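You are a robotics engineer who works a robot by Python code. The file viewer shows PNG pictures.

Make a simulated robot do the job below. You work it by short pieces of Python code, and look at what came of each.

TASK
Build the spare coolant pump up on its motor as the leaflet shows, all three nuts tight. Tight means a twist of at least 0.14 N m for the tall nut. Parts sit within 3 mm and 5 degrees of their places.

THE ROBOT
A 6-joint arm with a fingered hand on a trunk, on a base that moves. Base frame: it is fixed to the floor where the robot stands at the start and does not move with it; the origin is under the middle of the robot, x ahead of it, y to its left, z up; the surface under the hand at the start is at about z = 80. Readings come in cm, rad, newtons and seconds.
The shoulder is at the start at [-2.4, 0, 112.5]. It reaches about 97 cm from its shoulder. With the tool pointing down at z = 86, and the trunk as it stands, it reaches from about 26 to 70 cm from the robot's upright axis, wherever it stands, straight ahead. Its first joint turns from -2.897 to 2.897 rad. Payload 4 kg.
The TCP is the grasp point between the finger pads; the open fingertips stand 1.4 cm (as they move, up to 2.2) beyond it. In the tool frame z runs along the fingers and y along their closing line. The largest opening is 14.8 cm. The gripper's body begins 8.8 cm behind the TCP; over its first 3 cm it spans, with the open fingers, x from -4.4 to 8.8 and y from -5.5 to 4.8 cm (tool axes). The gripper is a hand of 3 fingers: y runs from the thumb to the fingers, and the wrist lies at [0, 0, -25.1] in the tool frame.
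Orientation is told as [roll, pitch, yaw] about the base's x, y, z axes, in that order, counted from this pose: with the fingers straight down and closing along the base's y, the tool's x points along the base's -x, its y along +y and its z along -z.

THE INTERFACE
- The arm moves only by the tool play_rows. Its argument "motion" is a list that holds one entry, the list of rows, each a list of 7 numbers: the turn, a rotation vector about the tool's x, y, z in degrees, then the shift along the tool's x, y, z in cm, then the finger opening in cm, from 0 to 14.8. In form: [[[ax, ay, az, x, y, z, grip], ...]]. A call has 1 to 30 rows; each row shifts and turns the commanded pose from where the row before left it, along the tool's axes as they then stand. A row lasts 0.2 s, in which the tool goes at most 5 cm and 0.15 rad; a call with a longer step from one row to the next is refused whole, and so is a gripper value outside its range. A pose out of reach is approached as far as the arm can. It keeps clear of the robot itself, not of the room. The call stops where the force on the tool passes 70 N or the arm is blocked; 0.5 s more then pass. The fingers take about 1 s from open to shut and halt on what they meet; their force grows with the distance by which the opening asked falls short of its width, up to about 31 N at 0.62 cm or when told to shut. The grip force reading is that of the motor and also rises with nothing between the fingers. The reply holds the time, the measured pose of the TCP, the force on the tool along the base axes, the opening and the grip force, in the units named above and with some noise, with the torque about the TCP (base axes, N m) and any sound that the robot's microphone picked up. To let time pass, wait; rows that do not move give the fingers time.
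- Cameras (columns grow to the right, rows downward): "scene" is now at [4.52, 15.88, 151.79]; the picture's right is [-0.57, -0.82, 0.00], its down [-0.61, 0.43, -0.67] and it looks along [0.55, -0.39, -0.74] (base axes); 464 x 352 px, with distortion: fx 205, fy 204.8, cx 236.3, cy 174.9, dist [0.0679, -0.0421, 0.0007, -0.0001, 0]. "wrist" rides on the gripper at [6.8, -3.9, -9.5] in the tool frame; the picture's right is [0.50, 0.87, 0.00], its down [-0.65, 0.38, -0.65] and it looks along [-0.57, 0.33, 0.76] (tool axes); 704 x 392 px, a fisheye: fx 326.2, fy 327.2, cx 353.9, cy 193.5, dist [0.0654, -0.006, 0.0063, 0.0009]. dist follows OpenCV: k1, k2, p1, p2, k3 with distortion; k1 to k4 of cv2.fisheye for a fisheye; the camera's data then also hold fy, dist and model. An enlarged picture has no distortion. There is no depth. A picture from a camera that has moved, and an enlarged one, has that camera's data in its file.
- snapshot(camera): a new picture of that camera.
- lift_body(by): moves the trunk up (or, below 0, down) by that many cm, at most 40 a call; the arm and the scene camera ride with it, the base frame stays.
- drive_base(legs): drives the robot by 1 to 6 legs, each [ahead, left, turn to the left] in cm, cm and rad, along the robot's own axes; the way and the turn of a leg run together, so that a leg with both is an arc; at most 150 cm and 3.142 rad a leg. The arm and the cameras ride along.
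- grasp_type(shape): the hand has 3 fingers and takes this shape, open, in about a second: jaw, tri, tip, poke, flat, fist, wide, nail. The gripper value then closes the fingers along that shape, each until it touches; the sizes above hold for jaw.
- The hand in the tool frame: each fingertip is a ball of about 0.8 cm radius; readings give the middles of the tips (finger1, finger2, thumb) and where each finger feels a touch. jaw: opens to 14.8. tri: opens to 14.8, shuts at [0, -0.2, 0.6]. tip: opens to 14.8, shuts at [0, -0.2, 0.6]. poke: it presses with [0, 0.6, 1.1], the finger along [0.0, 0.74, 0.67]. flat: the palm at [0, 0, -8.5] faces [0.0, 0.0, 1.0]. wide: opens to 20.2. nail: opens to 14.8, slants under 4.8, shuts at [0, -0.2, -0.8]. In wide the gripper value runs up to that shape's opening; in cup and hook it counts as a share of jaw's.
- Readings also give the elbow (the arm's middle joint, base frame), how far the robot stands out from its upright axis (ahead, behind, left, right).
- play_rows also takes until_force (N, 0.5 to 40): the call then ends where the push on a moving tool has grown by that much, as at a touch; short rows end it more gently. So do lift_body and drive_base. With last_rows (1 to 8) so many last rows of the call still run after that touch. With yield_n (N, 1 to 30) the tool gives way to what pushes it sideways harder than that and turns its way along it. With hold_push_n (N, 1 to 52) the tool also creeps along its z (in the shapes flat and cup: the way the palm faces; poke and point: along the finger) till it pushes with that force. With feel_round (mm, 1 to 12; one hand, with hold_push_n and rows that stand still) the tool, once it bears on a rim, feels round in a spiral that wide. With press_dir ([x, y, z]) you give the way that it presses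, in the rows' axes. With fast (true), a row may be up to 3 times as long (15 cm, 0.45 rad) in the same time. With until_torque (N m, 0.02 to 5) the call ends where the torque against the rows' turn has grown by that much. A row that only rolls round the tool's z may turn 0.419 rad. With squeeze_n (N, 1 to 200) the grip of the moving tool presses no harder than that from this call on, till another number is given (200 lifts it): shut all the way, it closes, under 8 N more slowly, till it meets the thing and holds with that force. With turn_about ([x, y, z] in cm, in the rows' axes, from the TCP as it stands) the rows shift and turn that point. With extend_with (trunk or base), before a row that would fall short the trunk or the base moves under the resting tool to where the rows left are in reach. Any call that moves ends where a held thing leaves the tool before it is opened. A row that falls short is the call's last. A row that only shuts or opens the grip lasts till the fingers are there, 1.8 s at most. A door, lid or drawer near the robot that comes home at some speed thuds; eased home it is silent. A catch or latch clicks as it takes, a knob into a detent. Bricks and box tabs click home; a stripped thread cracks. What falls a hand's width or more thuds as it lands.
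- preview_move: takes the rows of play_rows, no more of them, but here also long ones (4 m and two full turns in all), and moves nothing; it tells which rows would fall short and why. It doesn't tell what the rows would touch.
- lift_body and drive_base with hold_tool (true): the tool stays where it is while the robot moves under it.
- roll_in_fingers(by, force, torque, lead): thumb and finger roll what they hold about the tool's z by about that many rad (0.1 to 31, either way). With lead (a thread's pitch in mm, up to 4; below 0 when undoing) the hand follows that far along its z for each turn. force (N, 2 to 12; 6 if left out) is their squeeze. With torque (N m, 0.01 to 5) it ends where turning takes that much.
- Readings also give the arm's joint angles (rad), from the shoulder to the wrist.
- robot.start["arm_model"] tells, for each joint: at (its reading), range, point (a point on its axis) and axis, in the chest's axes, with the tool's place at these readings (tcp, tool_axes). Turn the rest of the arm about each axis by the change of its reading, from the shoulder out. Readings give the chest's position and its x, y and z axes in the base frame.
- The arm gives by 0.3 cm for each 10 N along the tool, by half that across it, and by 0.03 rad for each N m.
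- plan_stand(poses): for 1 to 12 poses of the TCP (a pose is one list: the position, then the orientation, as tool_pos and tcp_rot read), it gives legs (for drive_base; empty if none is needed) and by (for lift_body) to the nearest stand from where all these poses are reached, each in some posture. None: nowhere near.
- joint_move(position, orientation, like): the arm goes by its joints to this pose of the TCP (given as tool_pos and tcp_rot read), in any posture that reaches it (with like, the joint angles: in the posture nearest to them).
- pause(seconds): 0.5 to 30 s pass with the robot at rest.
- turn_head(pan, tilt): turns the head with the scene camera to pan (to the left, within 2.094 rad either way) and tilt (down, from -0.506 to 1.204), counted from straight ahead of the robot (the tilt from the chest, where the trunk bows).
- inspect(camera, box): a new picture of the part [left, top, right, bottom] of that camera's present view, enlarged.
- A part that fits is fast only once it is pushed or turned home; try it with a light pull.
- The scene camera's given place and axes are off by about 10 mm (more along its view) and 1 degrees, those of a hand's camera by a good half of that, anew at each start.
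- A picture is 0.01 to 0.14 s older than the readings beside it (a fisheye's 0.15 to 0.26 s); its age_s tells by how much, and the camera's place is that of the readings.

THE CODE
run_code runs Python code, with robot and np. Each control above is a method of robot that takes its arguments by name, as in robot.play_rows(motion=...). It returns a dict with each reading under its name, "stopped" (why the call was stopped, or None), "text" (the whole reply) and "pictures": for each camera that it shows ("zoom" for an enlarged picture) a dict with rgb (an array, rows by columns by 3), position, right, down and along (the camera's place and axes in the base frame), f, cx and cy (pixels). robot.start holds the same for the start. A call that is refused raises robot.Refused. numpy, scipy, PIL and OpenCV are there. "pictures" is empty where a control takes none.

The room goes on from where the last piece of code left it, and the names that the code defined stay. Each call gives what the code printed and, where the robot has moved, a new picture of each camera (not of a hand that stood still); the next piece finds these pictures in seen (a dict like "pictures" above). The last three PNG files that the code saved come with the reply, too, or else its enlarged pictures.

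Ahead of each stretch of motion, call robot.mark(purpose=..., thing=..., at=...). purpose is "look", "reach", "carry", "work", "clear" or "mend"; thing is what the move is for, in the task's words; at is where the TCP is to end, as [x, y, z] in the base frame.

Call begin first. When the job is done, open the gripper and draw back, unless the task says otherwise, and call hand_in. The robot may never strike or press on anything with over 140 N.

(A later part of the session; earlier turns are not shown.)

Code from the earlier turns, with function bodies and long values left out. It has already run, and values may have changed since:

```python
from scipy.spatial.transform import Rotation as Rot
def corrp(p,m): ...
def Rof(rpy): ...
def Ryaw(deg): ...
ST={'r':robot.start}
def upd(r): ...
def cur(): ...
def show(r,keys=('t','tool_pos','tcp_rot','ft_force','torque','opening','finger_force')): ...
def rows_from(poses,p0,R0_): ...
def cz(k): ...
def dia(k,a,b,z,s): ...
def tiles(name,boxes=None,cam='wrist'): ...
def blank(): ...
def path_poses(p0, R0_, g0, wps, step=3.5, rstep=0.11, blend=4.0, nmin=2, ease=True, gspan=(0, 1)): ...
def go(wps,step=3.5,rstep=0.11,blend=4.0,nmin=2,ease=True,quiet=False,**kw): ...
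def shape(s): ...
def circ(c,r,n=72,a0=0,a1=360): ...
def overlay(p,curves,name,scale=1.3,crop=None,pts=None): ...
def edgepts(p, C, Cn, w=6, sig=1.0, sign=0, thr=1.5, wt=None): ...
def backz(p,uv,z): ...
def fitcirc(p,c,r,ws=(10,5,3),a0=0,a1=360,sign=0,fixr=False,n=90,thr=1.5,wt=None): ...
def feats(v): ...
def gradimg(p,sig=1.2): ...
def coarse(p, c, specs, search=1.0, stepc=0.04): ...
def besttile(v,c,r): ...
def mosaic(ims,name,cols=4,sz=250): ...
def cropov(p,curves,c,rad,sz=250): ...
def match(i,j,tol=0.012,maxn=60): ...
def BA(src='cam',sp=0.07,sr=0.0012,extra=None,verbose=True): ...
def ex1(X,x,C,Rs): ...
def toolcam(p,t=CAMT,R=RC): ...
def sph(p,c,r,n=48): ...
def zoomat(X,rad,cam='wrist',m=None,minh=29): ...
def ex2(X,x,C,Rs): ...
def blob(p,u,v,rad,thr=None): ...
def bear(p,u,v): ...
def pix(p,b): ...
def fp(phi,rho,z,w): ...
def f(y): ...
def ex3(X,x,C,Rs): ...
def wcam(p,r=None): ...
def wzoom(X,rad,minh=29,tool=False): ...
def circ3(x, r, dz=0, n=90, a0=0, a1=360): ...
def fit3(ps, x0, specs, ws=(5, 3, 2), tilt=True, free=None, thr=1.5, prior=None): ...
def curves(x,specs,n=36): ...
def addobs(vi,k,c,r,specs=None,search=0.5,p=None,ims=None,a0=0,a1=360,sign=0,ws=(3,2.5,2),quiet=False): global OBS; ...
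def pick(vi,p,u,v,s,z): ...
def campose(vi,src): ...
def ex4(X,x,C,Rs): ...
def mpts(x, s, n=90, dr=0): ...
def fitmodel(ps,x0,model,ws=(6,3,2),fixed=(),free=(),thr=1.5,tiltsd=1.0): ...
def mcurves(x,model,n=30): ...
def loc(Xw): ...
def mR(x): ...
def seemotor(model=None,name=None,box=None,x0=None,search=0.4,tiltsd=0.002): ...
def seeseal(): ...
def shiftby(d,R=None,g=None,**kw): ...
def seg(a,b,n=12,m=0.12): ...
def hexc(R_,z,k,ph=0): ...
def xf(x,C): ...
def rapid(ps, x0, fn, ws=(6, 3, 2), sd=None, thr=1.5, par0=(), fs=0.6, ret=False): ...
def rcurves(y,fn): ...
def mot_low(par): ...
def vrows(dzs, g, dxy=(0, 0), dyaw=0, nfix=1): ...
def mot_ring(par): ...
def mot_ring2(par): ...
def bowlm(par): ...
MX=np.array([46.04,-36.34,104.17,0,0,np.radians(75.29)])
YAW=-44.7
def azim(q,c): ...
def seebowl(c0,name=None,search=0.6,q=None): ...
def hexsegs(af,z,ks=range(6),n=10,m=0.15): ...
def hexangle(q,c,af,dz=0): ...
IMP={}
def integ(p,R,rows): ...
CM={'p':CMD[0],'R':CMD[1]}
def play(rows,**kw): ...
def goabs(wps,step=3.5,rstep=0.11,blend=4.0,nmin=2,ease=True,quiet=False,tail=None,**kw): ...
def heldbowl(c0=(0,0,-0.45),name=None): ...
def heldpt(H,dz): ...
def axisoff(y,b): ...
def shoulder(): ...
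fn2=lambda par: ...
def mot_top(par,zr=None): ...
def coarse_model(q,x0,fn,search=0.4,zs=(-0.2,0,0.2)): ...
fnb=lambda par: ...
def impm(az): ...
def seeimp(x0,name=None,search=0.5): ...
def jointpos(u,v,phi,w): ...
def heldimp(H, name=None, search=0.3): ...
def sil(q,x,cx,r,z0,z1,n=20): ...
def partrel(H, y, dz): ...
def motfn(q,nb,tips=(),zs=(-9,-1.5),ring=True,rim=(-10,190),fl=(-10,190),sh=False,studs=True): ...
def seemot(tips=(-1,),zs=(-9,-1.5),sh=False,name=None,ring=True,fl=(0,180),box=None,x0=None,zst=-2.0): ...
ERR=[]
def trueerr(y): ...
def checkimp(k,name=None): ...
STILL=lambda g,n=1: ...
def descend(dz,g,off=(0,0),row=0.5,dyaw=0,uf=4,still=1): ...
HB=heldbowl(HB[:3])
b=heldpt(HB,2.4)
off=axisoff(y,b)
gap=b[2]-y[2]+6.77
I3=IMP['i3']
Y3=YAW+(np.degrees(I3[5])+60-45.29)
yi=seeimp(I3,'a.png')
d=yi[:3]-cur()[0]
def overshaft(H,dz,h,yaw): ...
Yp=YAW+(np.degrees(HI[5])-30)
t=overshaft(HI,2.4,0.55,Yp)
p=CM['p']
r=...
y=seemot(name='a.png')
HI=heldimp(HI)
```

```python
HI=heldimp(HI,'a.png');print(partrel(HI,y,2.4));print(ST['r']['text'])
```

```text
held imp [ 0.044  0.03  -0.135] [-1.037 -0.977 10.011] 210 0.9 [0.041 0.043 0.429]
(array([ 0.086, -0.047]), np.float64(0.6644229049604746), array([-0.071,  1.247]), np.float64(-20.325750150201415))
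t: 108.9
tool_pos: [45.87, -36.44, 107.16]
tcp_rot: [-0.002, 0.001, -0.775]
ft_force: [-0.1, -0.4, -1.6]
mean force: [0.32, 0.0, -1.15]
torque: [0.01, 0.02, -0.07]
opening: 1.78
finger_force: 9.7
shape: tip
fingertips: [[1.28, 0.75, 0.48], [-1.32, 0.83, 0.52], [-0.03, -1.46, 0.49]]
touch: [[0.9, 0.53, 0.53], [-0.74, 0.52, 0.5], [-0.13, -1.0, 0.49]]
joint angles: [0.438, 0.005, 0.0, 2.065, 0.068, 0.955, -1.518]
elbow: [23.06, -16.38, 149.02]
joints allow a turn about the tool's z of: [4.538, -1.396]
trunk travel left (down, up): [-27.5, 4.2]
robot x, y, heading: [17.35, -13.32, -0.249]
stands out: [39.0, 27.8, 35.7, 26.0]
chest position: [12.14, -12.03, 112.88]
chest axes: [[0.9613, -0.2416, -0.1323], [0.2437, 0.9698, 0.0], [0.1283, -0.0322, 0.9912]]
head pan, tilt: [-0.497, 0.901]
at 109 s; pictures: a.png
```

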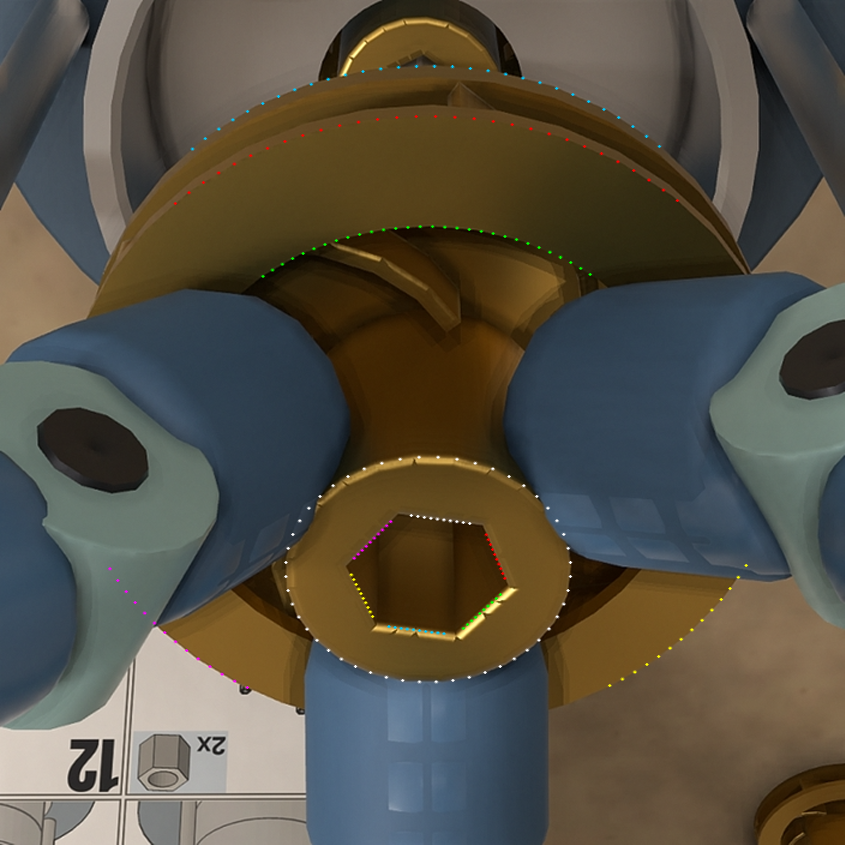

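```python
def alignrows(H,y,dz,dzs,g,ang=None,tiltk=0.8,gain=1.0,errk=0.0,nfix=None,still=2):
    # move the held part's point dz onto the motor axis, with tilt and turn, while sinking by dzs
    off,h,tl,a=partrel(H,y,dz);a=a if ang is None else ang
    p,R=cur();b=heldpt(H,dz);off=off*gain+errk*ERR[-1][0][:2];poses=[];z=0;nfix=nfix or len(dzs)
    for i,d in enumerate(list(dzs)+[0]*still):
        z+=d;k=min(1,(i+1)/nfix)
        Q=Rot.from_rotvec(np.radians([tl[0]*tiltk*k,tl[1]*tiltk*k,0])).as_matrix()@Rot.from_euler('z',a*k,degrees=True).as_matrix()
        poses.append((b+[off[0]*k,off[1]*k,z]+Q@(p-b),Q@R,g))
    return rows_from(poses,p,R)
robot.mark(purpose='mend',thing='second impeller turned in the fingers',at=[46,-36.4,106.8])
rows=alignrows(HI,y,2.4,[-0.06]*5,0,ang=-19.8,errk=0.5)
# tilt wanted after the turn
print(np.array(rows).round(2))
```

```text
[[ 0.15  0.14  3.96 -0.    0.01  0.06  0.  ]
 [ 0.16  0.13  3.96 -0.    0.01  0.06  0.  ]
 [ 0.16  0.12  3.96 -0.    0.01  0.06  0.  ]
 [ 0.17  0.1   3.96  0.    0.01  0.06  0.  ]
 [ 0.18  0.09  3.96  0.    0.01  0.06  0.  ]
 [ 0.    0.    0.    0.    0.    0.    0.  ]
 [ 0.    0.    0.    0.    0.    0.    0.  ]]
at 109 s; pictures: none, as the robot has not moved
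```

```python
def alignrows(H,y,dz,dzs,g,ang=None,tiltk=0.8,gain=1.0,errk=0.0,nfix=None,still=2):
    off,h,tl,a=partrel(H,y,dz);a=a if ang is None else ang
    p,R=cur();b=heldpt(H,dz);off=off*gain+errk*ERR[-1][0][:2];poses=[];z=0;nfix=nfix or len(dzs)
    ax=Rot.from_euler('z',a,degrees=True).apply(-(R@mR(H)[:,2]));tl=np.cross(ax,mR(y)[:,2])
    for i,d in enumerate(list(dzs)+[0]*still):
        z+=d;k=min(1,(i+1)/nfix)
        Q=Rot.from_rotvec(tl*tiltk*k).as_matrix()@Rot.from_euler('z',a*k,degrees=True).as_matrix()
        poses.append((b+[off[0]*k,off[1]*k,z]+Q@(p-b),Q@R,g))
    return rows_from(poses,p,R)
r=play(alignrows(HI,y,2.4,[-0.06]*5,0,ang=-19.8,errk=0.4));show(r)
y=seemot(tips=(),zs=(-9,-3),zst=-4,fl=(-20,170),name='a.png');HI=heldimp(HI,'b.png');print(partrel(HI,y,2.4));trueerr(y)
```

```text
t=110.4; tool_pos=[46.07, -36.37, 106.81]; tcp_rot=[-0.009, 0.007, -1.122]; ft_force=[0.1, -0.1, -0.5]; torque=[0.05, -0.02, -0.02]; opening=1.81; finger_force=9.9 | stopped: None
motor [ 45.946 -36.378 104.18 ] [ 0.157 -0.28  75.645] 236 0.99 [0.008 0.006 0.011]
held imp [ 0.042  0.028 -0.138] [-0.931 -0.742 10.066] 211 0.89 [0.042 0.042 0.438]
(array([-0.156, -0.053]), np.float64(0.36844771328259185), array([0.284, 0.242]), np.float64(-0.004174835431086876))
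true-cmd [ 0.067  0.129 -0.114] read-cmd [-0.026  0.091 -0.104]
at 110 s; pictures: scene, wrist, a.png, b.png
```

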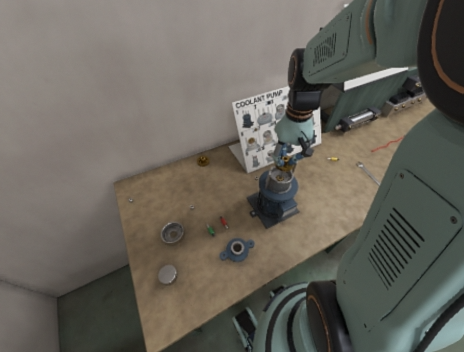

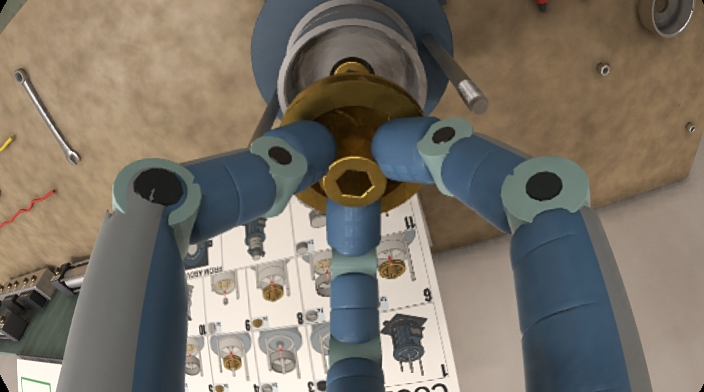

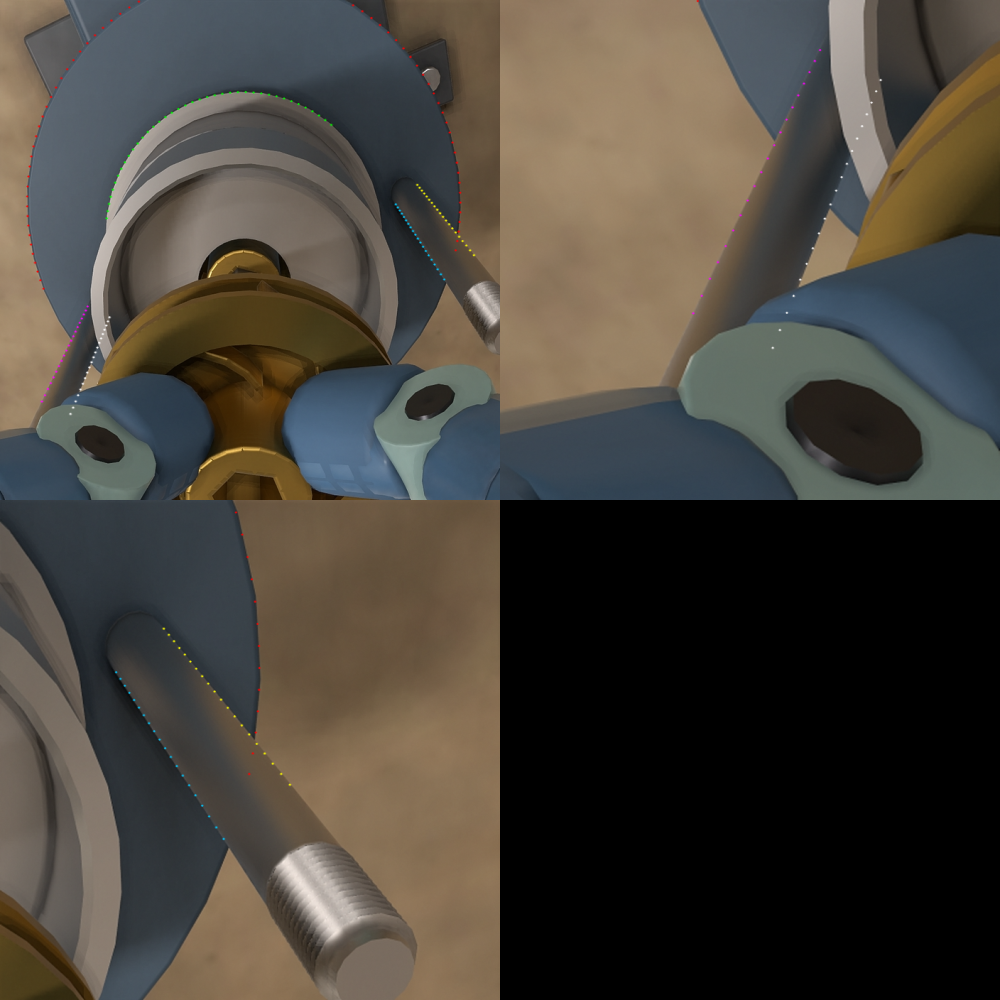

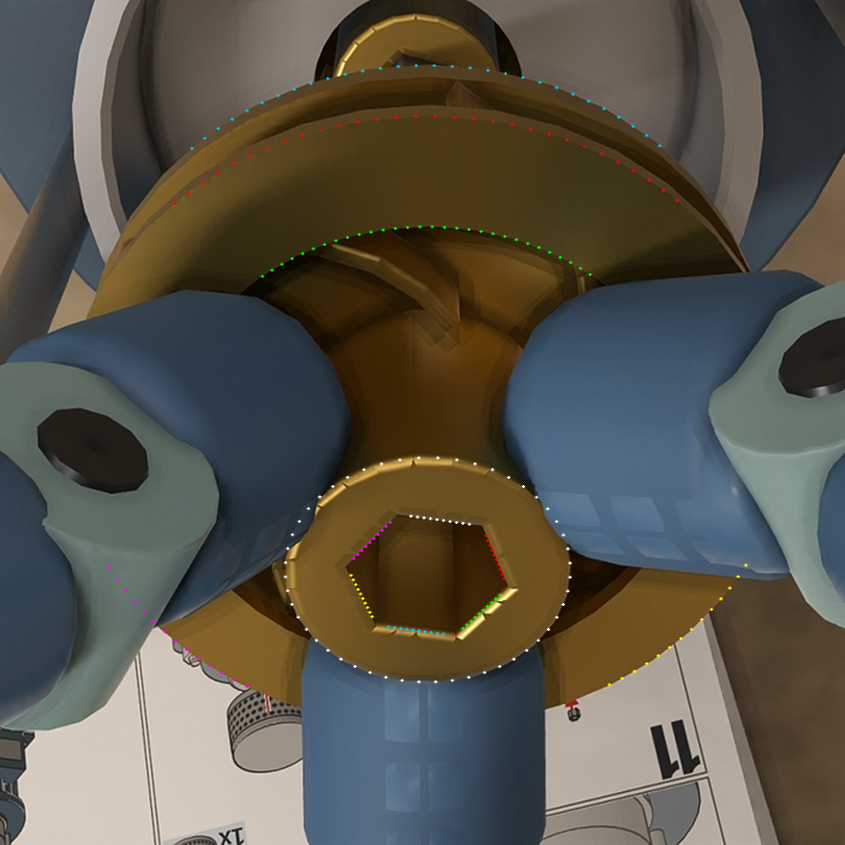

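```python
y=seemot(tips=(1,),zs=(-9,-1.5),zst=-1.5,fl=(-20,170));print(partrel(HI,y,2.4));trueerr(y)
robot.mark(purpose='carry',thing='second impeller',at=[46,-36.4,104])
rows=alignrows(HI,y,2.4,[-0.08,-0.08,-0.1,-0.12,-0.15,-0.15,-0.3,-0.3,-0.3],0,errk=0.3,nfix=2,tiltk=0.5,still=1)
r=play(rows,until_force=3);show(r)
y=seemot(tips=(1,),zs=(-9,-1.5),zst=-1.5,fl=(-20,170),name='a.png');HI=heldimp(HI);print(partrel(HI,y,2.4));trueerr(y)
```

```text
motor [ 45.97  -36.36  104.185] [ 0.083 -0.157 75.386] 266 0.95 [0.004 0.003 0.011]
(array([-0.131, -0.035]), np.float64(0.36262097951573935), array([0.209, 0.365]), np.float64(-0.26346000561096616))
true-cmd [ 0.043  0.111 -0.12 ] read-cmd [-0.026  0.091 -0.104]
t=112.7; tool_pos=[45.93, -36.44, 105.29]; tcp_rot=[-0.014, 0.015, -1.132]; ft_force=[-0.2, 0.9, -1.1]; torque=[0.0, -0.02, 0.01]; opening=1.81; finger_force=9.7 | stopped: None
motor [ 46.086 -36.394 104.177] [ 0.021 -0.053 75.264] 229 0.97 [0.006 0.003 0.01 ]
held imp [ 0.042  0.019 -0.138] [-1.098 -0.782  9.106] 209 0.86 [0.042 0.043 0.46 ]
(array([ 0.146, -0.007]), np.float64(-1.148249403643618), array([-0.175,  0.182]), np.float64(-0.7752436235212912))
true-cmd [-0.093  0.075 -0.052] read-cmd [-0.047  0.02  -0.045]
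at 113 s; pictures: scene, wrist, a.png
```

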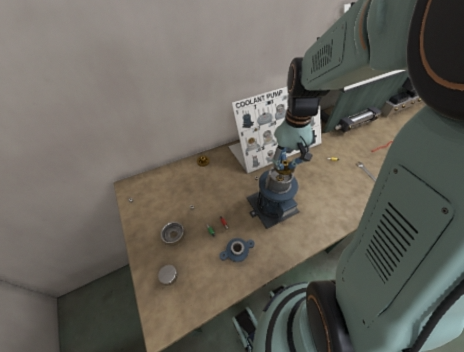

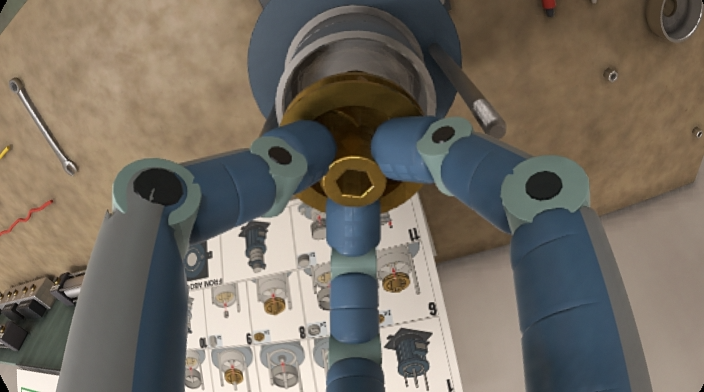

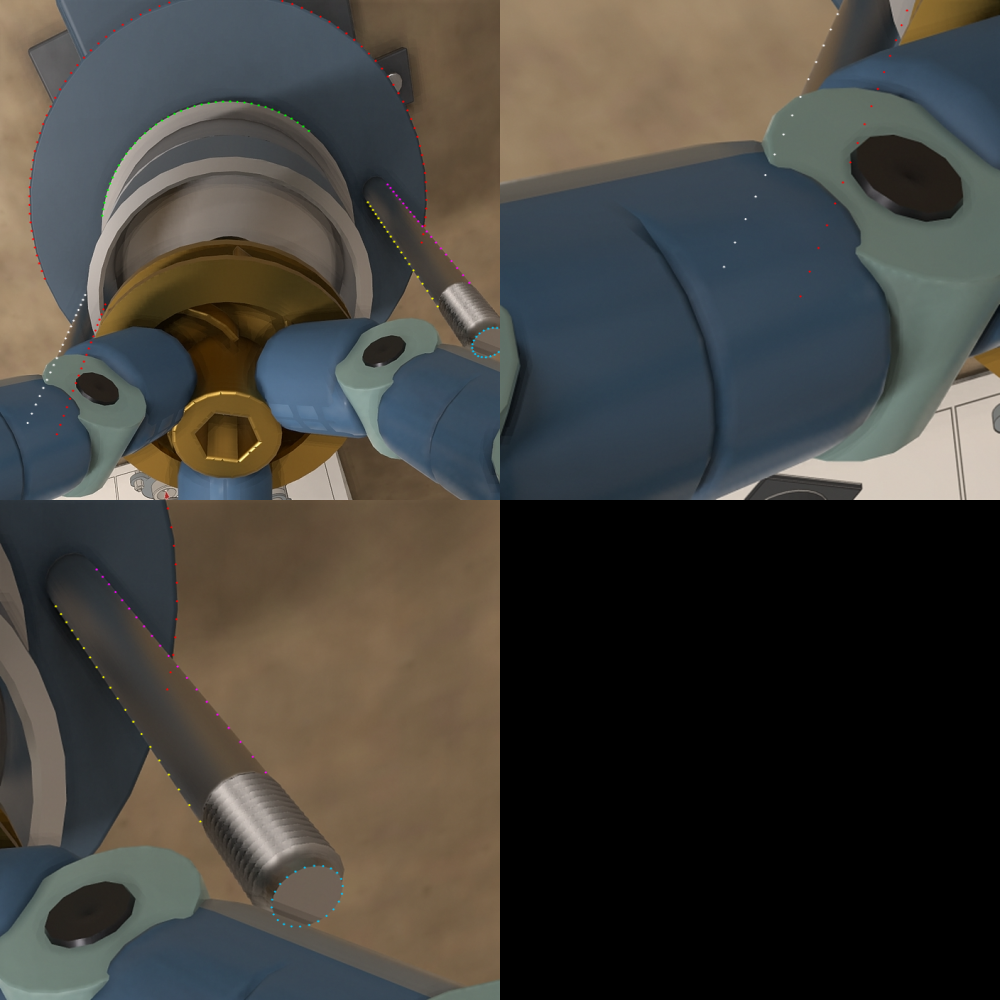

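```python
r=play(vrows([-0.12]*7+[-0.2]*3+[0],0,(0.1,0.01),dyaw=-0.3,nfix=2),until_force=6);show(r);print(r.get('touch'))
y=seemot(tips=(),zs=(-9,-2.5),zst=-4,fl=(-20,170),name='a.png');HI=heldimp(HI,'b.png');print(partrel(HI,y,2.4));trueerr(y)
```

```text
t=115.0; tool_pos=[46.09, -36.35, 103.79]; tcp_rot=[-0.014, 0.013, -1.132]; ft_force=[0.6, -1.0, -1.0]; torque=[-0.02, 0.01, 0.03]; opening=1.81; finger_force=10.1 | stopped: None
[[0.86, 0.36, 0.49], [-0.77, 0.5, 0.38], [-0.05, -0.98, 0.55]]
motor [ 46.023 -36.377 104.116] [ 0.053 -0.524 75.647] 207 0.99 [0.015 0.006 0.01 ]
held imp [ 0.035  0.015 -0.14 ] [-0.935 -1.359 11.271] 196 0.9 [0.043 0.047 0.533]
(array([-0.06 , -0.041]), np.float64(-2.585682888677752), array([ 0.552, -0.143]), np.float64(1.770114997239702))
true-cmd [ 0.032  0.136 -0.05 ] read-cmd [ 0.014  0.1   -0.105]
at 115 s; pictures: scene, wrist, a.png, b.png
```

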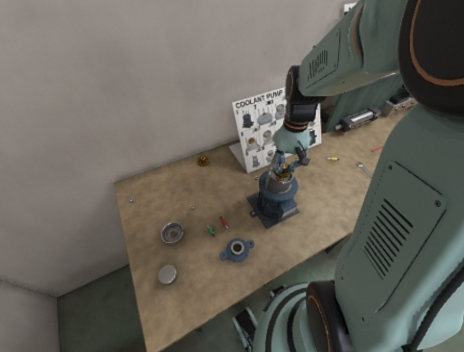

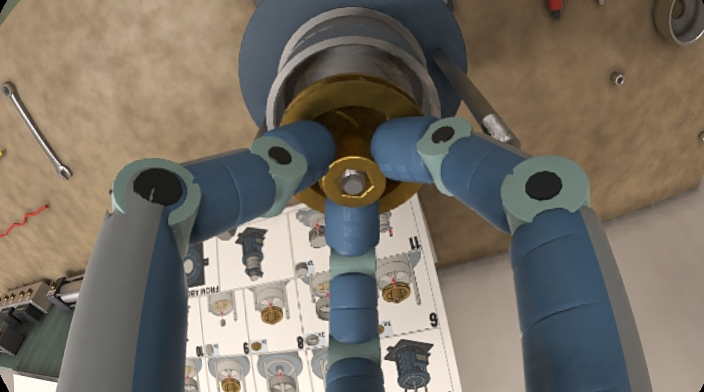

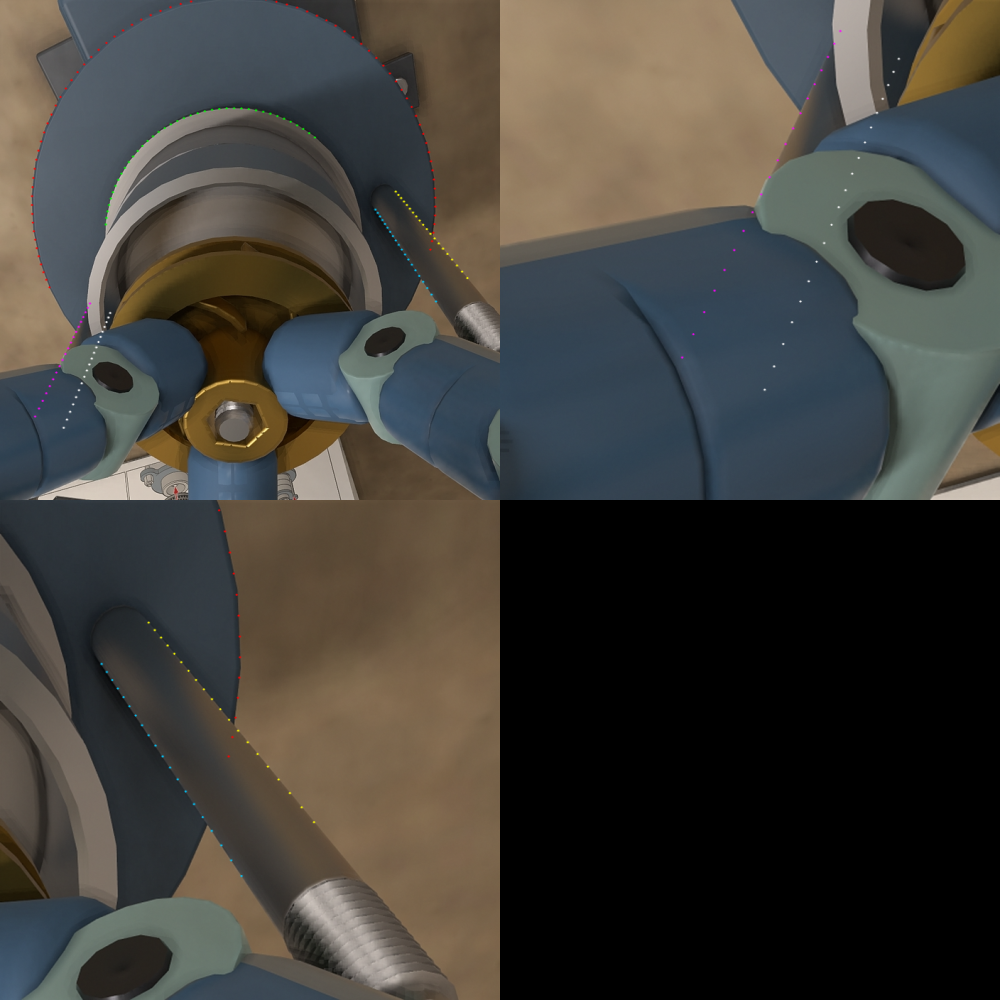

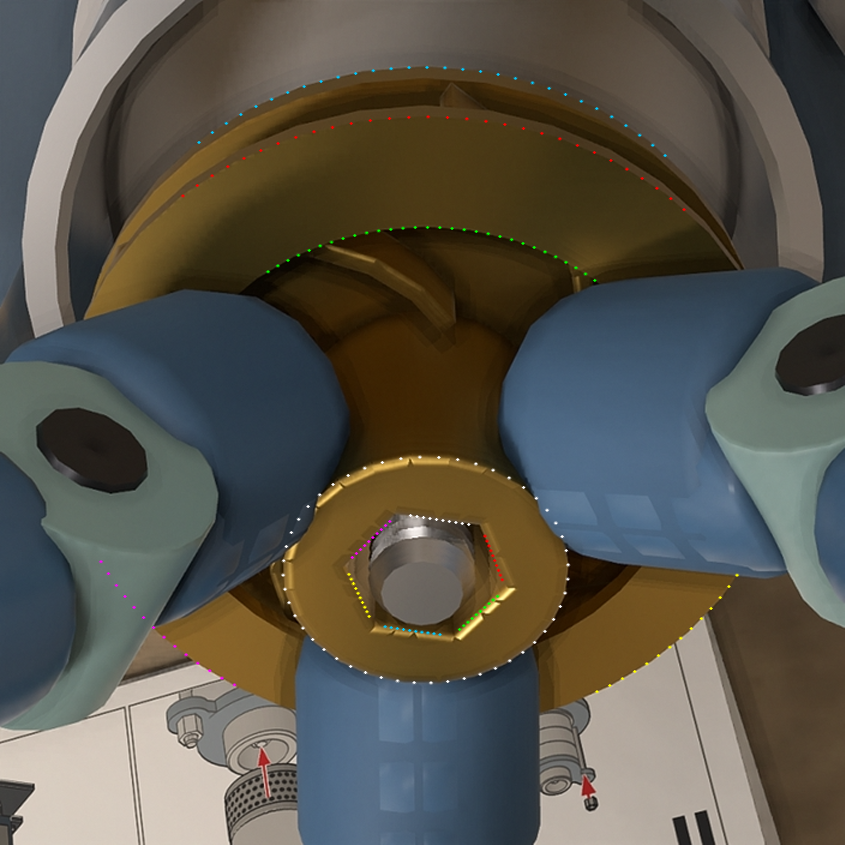

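```python
robot.mark(purpose='mend',thing='second impeller: fingers clear of the studs',at=list(cur()[0]))
p,R=cur();b=heldpt(HI,0.6);poses=[];Rt=Ryaw(YAW);rv=Rot.from_matrix(Rt@R.T).as_rotvec()
for k in np.r_[0,np.linspace(0,1,8)[1:],1]:
    Q=Rot.from_rotvec(rv*k).as_matrix();poses.append((b+Q@(p-b),Q@R,0))
r=play(rows_from(poses,p,R),squeeze_n=4,until_torque=0.3);print(r['text'])
y=seemot(tips=(0,),zs=(-9,-2.5),zst=-4,name='a.png');HI=heldimp(np.r_[HI[:3],0,0,np.radians(26)],'b.png');print(partrel(HI,y,2.4));trueerr(y)
```

```text
t: 117.0
tool_pos: [46.06, -36.42, 103.97]
tcp_rot: [-0.001, 0.0, -0.787]
ft_force: [-1.4, 1.6, -0.8]
torque: [-0.01, 0.03, -0.09]
opening: 1.77
finger_force: 4.5
shape: tip
fingertips: [[1.46, 1.05, 0.51], [-1.47, 0.67, 0.64], [0.0, -1.6, 0.46]]
touch: [[1.0, 0.46, 0.59], [-0.89, 0.61, 0.67], [-0.22, -1.04, 0.45]]
joint angles: [0.435, 0.054, 0.0, 2.11, 0.072, 0.859, -1.51]
elbow: [24.25, -17.84, 148.84]
joints allow a turn about the tool's z of: [4.538, -1.396]
trunk travel left (down, up): [-27.5, 4.2]
robot x, y, heading: [17.35, -13.31, -0.249]
stands out: [39.1, 27.8, 35.7, 26.0]
chest position: [12.3, -12.02, 112.94]
chest axes: [[0.9613, -0.2416, -0.1321], [0.2437, 0.9699, -0.0003], [0.1282, -0.0319, 0.9912]]
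head pan, tilt: [-0.497, 0.901]
motor [ 46.144 -36.373 104.291] [-0.06  -0.258 75.608] 278 0.99 [0.004 0.002 0.005]
held imp [-0.046  0.103  0.008] [-0.227 -0.131 21.586] 211 0.9 [0.044 0.041 0.454]
(array([-0.018,  0.003]), np.float64(-2.729267291289986), array([-0.086, -0.045]), np.float64(-7.714296723990756))
true-cmd [-0.122  0.062 -0.046] read-cmd [-0.018  0.03   0.075]
at 117 s; pictures: scene, wrist, a.png, b.png
```

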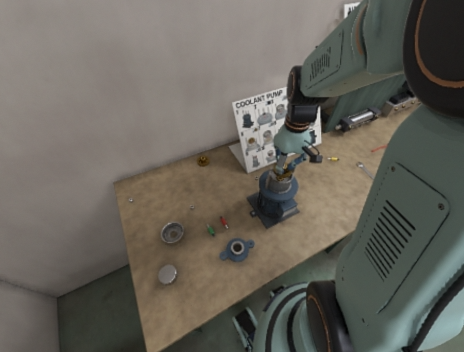

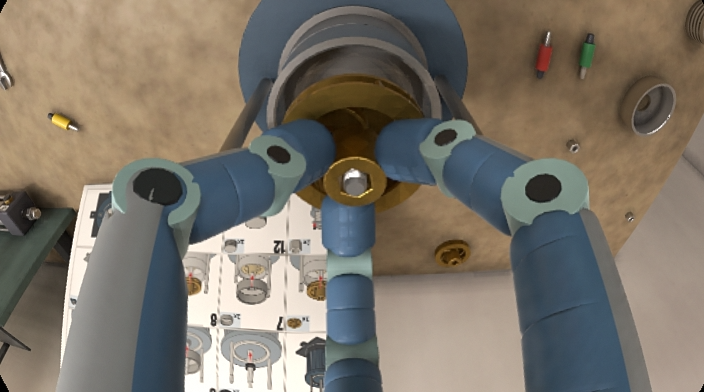

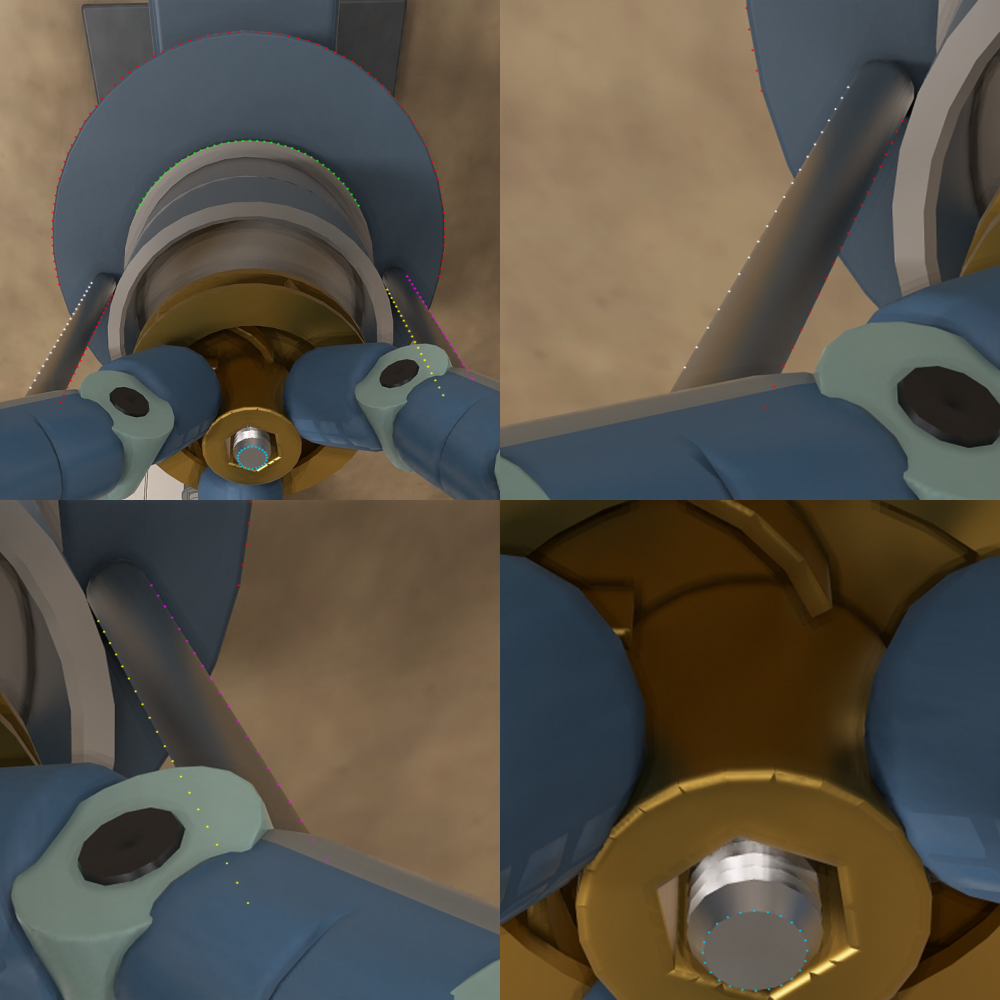

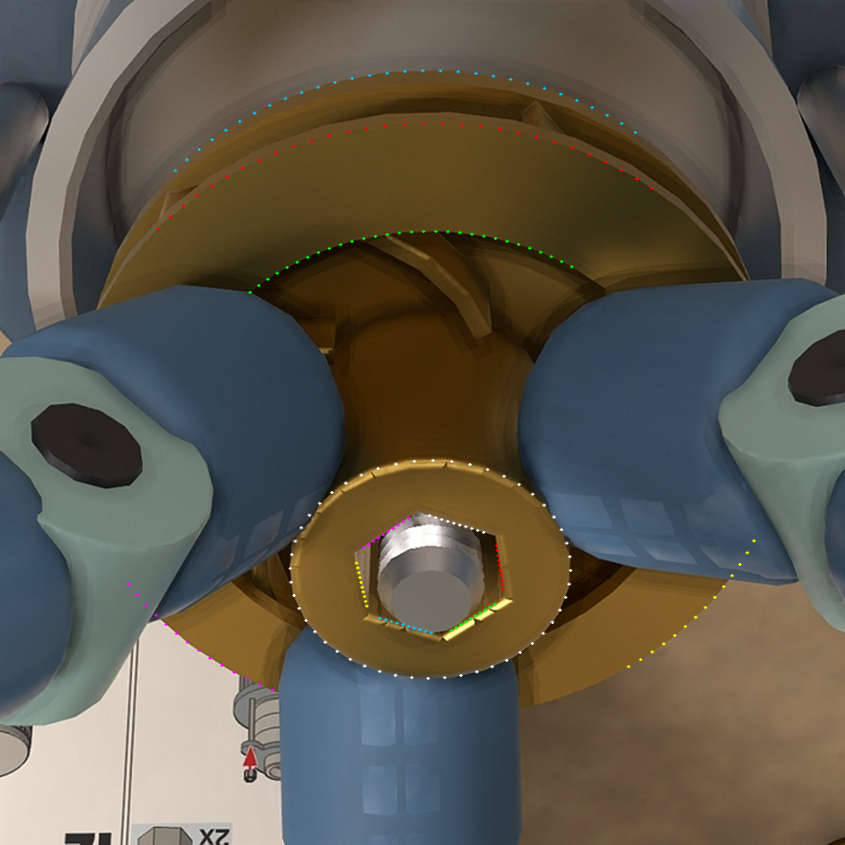

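```python
def spinrows(angs,dzs,g,about,off=(0,0)):
    p,R=cur();b=np.array(about);poses=[];z=0
    for i,(a,d) in enumerate(zip(angs,dzs)):
        z+=d;Q=Rot.from_euler('z',a,degrees=True).as_matrix();k=min(1,(i+1)/2);poses.append((b+[off[0]*k,off[1]*k,z]+Q@(p-b),Q@R,g))
    return rows_from(poses,p,R)
r=play(spinrows([3,6,9,12,12,8,4,0,0,0],[0]*10,0,heldpt(HI,0.6),off=(0.06,-0.03)),squeeze_n=3);print(r['text'])
y=seemot(tips=(0,),zs=(-9,-2.5),zst=-4);HI=heldimp(np.r_[HI[:3],0,0,np.radians(28)],'b.png');print(partrel(HI,y,2.4));trueerr(y)
```

```text
t: 119.1
tool_pos: [46.2, -36.45, 103.89]
tcp_rot: [-0.006, 0.0, -0.783]
ft_force: [-0.5, -0.2, 0.8]
mean force: [-0.88, -0.9, -0.08]
torque: [0.03, 0.04, 0.07]
opening: 1.85
finger_force: 3.2
shape: tip
fingertips: [[1.54, 0.81, 0.68], [-1.36, 0.98, 0.46], [0.03, -1.69, 0.61]]
touch: [[0.92, 0.72, 0.62], [-0.93, 0.49, 0.45], [0.2, -1.09, 0.47]]
joint angles: [0.429, 0.058, 0.0, 2.108, 0.066, 0.859, -1.504]
elbow: [24.49, -17.88, 148.97]
joints allow a turn about the tool's z of: [4.538, -1.396]
trunk travel left (down, up): [-27.5, 4.2]
robot x, y, heading: [17.35, -13.31, -0.249]
stands out: [39.3, 27.8, 35.6, 26.0]
chest position: [12.29, -12.07, 112.94]
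chest axes: [[0.9614, -0.2415, -0.1321], [0.2437, 0.9699, 0.0002], [0.1281, -0.0323, 0.9912]]
head pan, tilt: [-0.497, 0.901]
motor [ 46.159 -36.376 104.27 ] [-0.046 -0.118 75.298] 274 0.99 [0.004 0.002 0.005]
held imp [0.058 0.042 0.171] [-0.344 -0.068 37.719] 178 0.88 [0.047 0.051 0.52 ]
(array([-0.025,  0.003]), np.float64(-2.9516575211272027), array([ 0.002, -0.069]), np.float64(7.880014561207432))
true-cmd [-0.057  0.066 -0.105] read-cmd [ 0.062  0.029 -0.005]
at 119 s; pictures: scene, wrist, b.png
```

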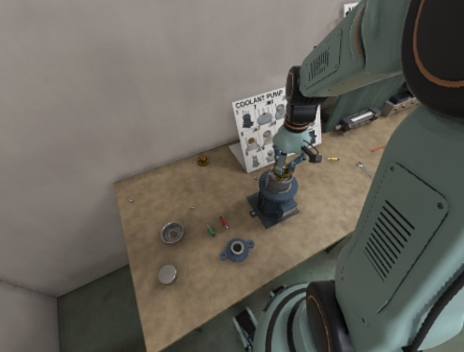

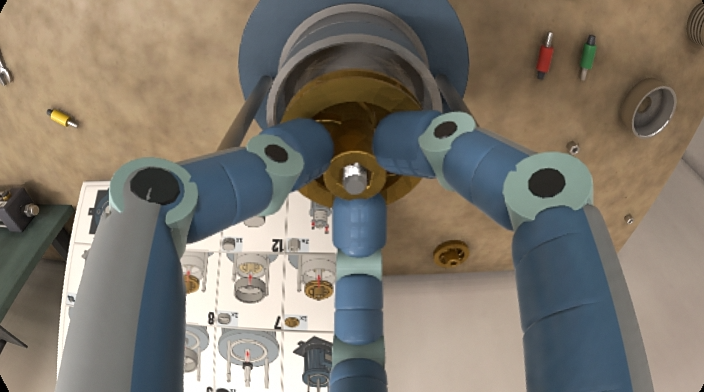

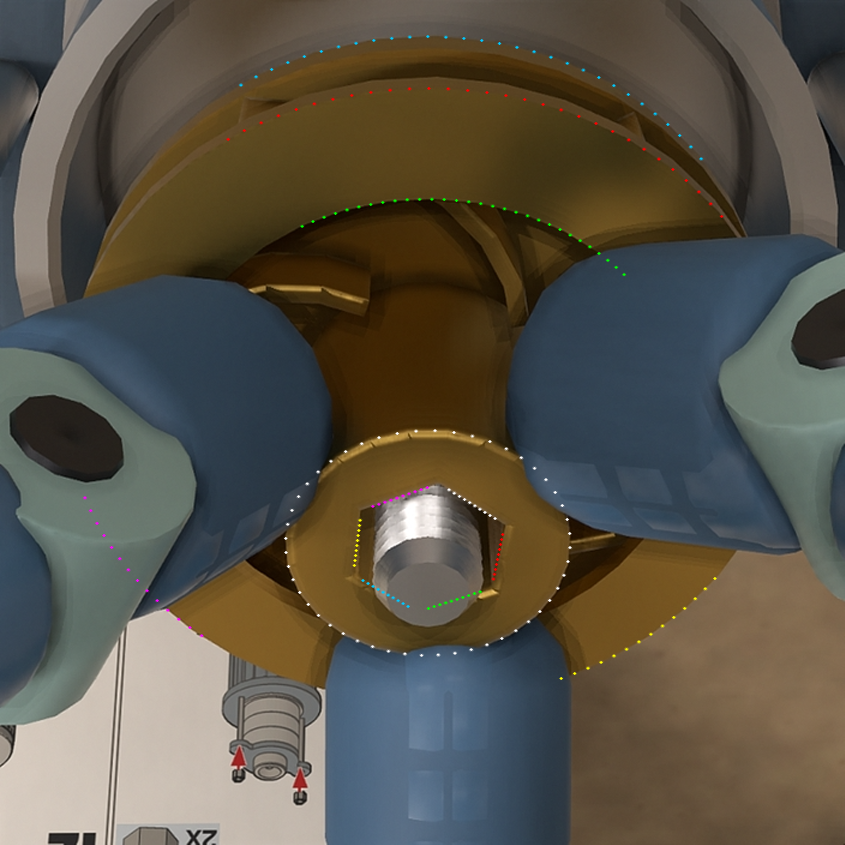

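```python
robot.mark(purpose='carry',thing='second impeller',at=[*MX[:2],100.7])
r=play(spinrows([2,4,5.5]+[5.5]*8,[-0.1,-0.15,-0.25]+[-0.35]*7+[0],0,heldpt(HI,0.6),off=(-0.02,0)),squeeze_n=5,until_force=5);print(r['text'])
y=seemot(tips=(0,),zs=(-9,-7),zst=-7.5,sh=True,fl=(15,165));HI=heldimp(np.r_[HI[:3],0,0,np.radians(35)],'b.png');print(partrel(HI,y,2.4));trueerr(y)
```

```text
t: 120.5
tool_pos: [45.94, -36.45, 103.71]
tcp_rot: [-0.005, 0.0, -0.689]
ft_force: [-1.0, 0.2, -2.9]
torque: [0.02, 0.0, 0.05]
opening: 1.89
finger_force: 5.3
shape: tip
fingertips: [[1.41, 0.92, 0.56], [-1.37, 0.77, 0.47], [0.0, -1.55, 0.5]]
touch: [[0.83, 0.75, 0.61], [-1.05, 0.4, 0.55], [0.18, -0.95, 0.52]]
joint angles: [0.429, 0.058, 0.0, 2.112, 0.066, 0.852, -1.597]
elbow: [24.49, -17.88, 148.97]
joints allow a turn about the tool's z of: [4.538, -1.396]
trunk travel left (down, up): [-27.5, 4.2]
robot x, y, heading: [17.35, -13.32, -0.249]
stands out: [39.3, 27.8, 35.6, 26.0]
chest position: [12.31, -12.06, 112.94]
chest axes: [[0.9613, -0.2416, -0.1323], [0.2437, 0.9698, 0.0001], [0.1283, -0.0323, 0.9912]]
head pan, tilt: [-0.497, 0.901]
stopped in row 4: the force on the tool changed by as much as was asked; the commanded pose now lies on the row's line, as far along as the tool got
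motor [ 45.893 -36.295 104.25 ] [-0.596 -0.363 75.223] 220 0.95 [0.011 0.005 0.013]
held imp [0.005 0.04  0.038] [-0.402  0.017 43.122] 196 0.91 [0.043 0.045 0.513]
(array([-0.052,  0.087]), np.float64(-2.978241808851479), array([-0.696, -0.303]), np.float64(7.8226128586011185))
true-cmd [ 0.147 -0.045 -0.08 ] read-cmd [0. 0. 0.]
at 120 s; pictures: scene, wrist, b.png
```

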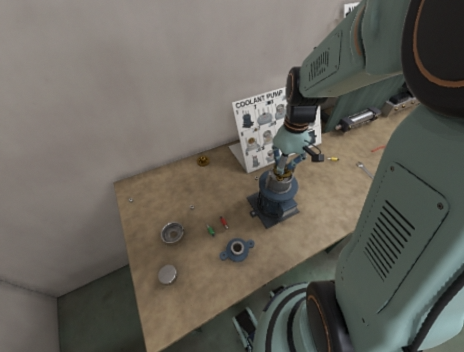

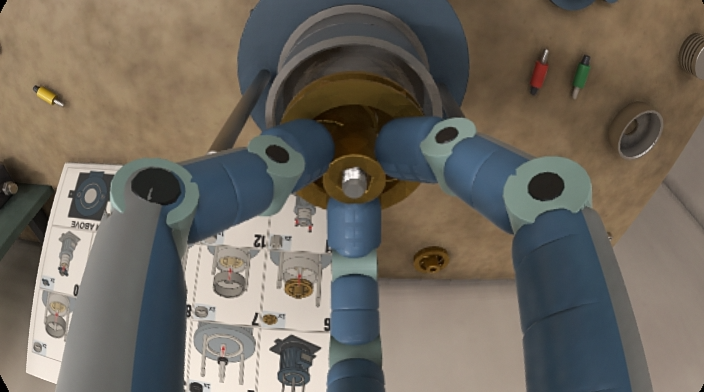

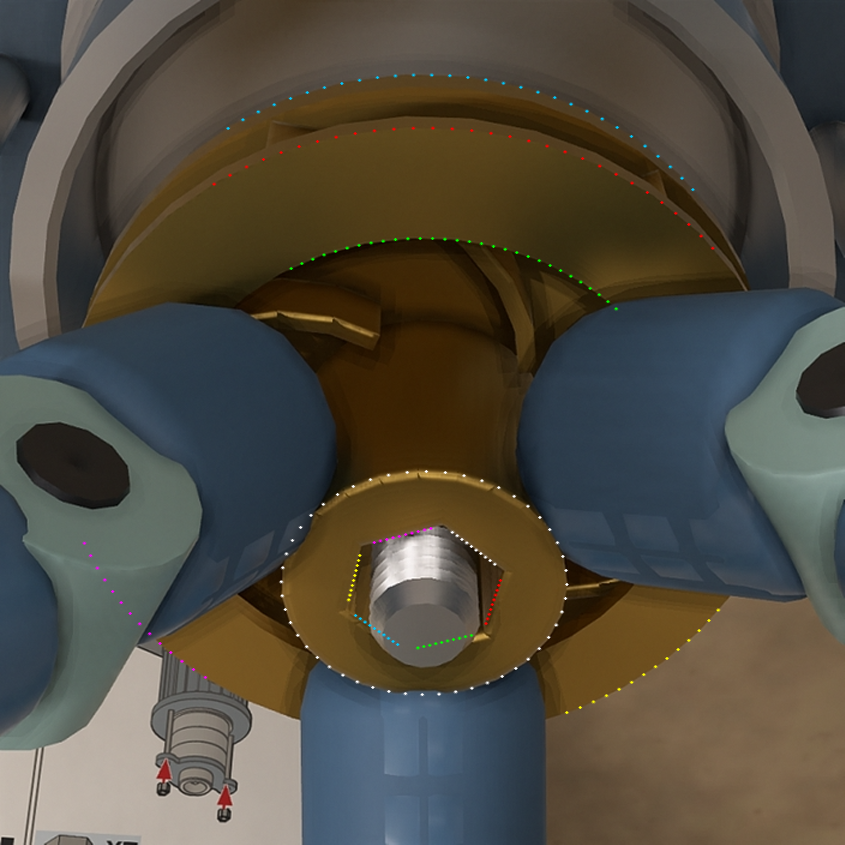

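```python
robot.mark(purpose='mend',thing='second impeller wedged on the hex',at=list(cur()[0]))
r=play(spinrows([1.5,3,4,4,4],[-0.02]*3+[0,0],0,heldpt(HI,0.6),off=(-0.03,0.03)));print(r['text'])
y=seemot(tips=(0,),zs=(-9,-2.5),zst=-4);HI=heldimp(np.r_[HI[:3],0,0,np.radians(42)],'b.png');print(partrel(HI,y,2.4));trueerr(y)
```

```text
t: 121.7
tool_pos: [45.92, -36.42, 103.67]
tcp_rot: [-0.005, 0.0, -0.617]
ft_force: [0.8, 0.8, 0.3]
mean force: [0.22, 0.26, -0.68]
torque: [-0.01, -0.01, 0.01]
opening: 1.88
finger_force: 4.8
shape: tip
fingertips: [[1.46, 0.86, 0.56], [-1.37, 0.7, 0.43], [0.0, -1.55, 0.5]]
touch: [[0.83, 0.64, 0.53], [-1.03, 0.24, 0.49], [0.16, -1.0, 0.5]]
joint angles: [0.429, 0.058, 0.0, 2.114, 0.066, 0.852, -1.67]
elbow: [24.49, -17.88, 148.97]
joints allow a turn about the tool's z of: [4.538, -1.222]
trunk travel left (down, up): [-27.5, 4.2]
robot x, y, heading: [17.35, -13.31, -0.249]
stands out: [39.3, 27.8, 35.7, 26.0]
chest position: [12.3, -12.05, 112.94]
chest axes: [[0.9613, -0.2416, -0.1322], [0.2437, 0.9698, 0.0], [0.1282, -0.0322, 0.9912]]
head pan, tilt: [-0.497, 0.901]
motor [ 45.934 -36.411 104.204] [ 0.03  -0.041 75.333] 246 0.98 [0.006 0.002 0.007]
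held imp [-0.023  0.023  0.011] [-0.358 -0.019 47.038] 190 0.9 [0.043 0.044 0.53 ]
(array([-0.018,  0.003]), np.float64(-2.9448989919026047), array([-0.017,  0.016]), np.float64(7.722059960888117))
true-cmd [ 0.113  0.072 -0.014] read-cmd [0.008 0.001 0.02 ]
at 122 s; pictures: scene, wrist, b.png
```

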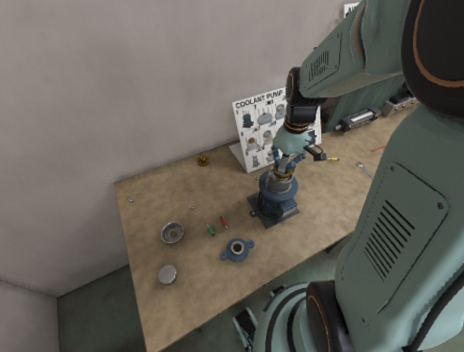

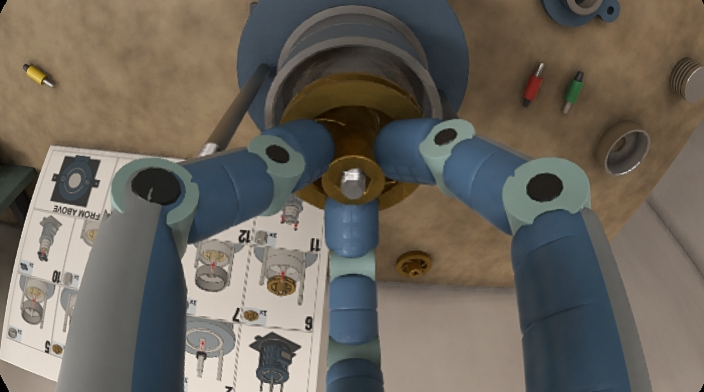

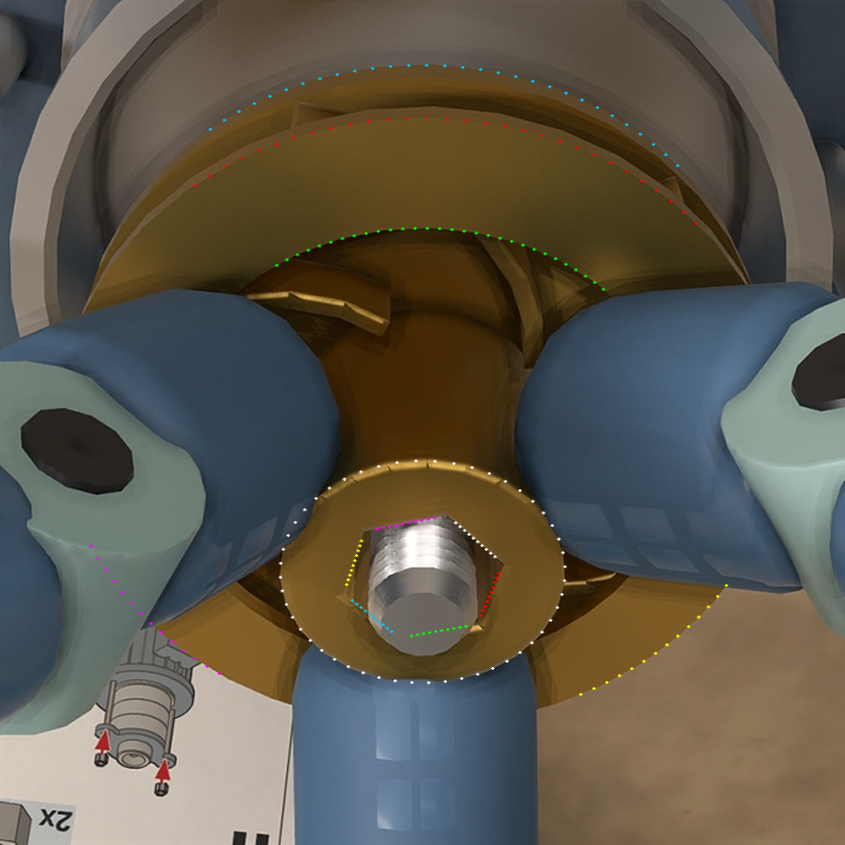

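```python
robot.mark(purpose='carry',thing='second impeller',at=[*MX[:2],100.7])
r=play(vrows([-0.1,-0.1,-0.15,-0.15]+[-0.3]*8+[0],0,(-0.02,0),dyaw=0.6,nfix=2),until_force=3.5,squeeze_n=3);print(r['text'])
y=seemot(tips=(0,),zs=(-9,-2.5),zst=-4);HI=heldimp(HI,'b.png');print(partrel(HI,y,2.4));trueerr(y)
```

```text
t: 123.5
tool_pos: [46.11, -36.29, 103.02]
tcp_rot: [-0.004, 0.001, -0.608]
ft_force: [0.9, -0.4, -1.1]
torque: [-0.02, 0.02, 0.03]
opening: 1.77
finger_force: 3.2
shape: tip
fingertips: [[1.33, 0.88, 0.59], [-1.55, 0.79, 0.63], [0.02, -1.59, 0.56]]
touch: [[0.85, 0.6, 0.56], [-0.94, 0.43, 0.65], [0.13, -0.98, 0.61]]
joint angles: [0.428, 0.068, 0.0, 2.124, 0.068, 0.829, -1.681]
elbow: [24.73, -17.94, 148.53]
joints allow a turn about the tool's z of: [4.712, -1.222]
trunk travel left (down, up): [-27.5, 4.2]
robot x, y, heading: [17.35, -13.31, -0.249]
stands out: [39.2, 27.8, 35.6, 26.0]
chest position: [12.32, -12.07, 112.94]
chest axes: [[0.9613, -0.2416, -0.1324], [0.2437, 0.9698, 0.0001], [0.1284, -0.0324, 0.9912]]
head pan, tilt: [-0.497, 0.901]
stopped in row 7: the force on the tool changed by as much as was asked; the commanded pose now lies on the row's line, as far along as the tool got
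motor [ 46.168 -36.315 104.302] [ 0.088 -0.055 75.409] 240 0.99 [0.006 0.002 0.007]
held imp [-0.078  0.026  0.215] [-0.318 -0.137 47.243] 199 0.91 [0.042 0.043 0.472]
(array([-0.021,  0.003]), np.float64(-3.8980769047724806), array([0.061, 0.06 ]), np.float64(7.487331943371004))
true-cmd [-0.128 -0.025 -0.132] read-cmd [0. 0. 0.]
at 124 s; pictures: scene, wrist, b.png
```

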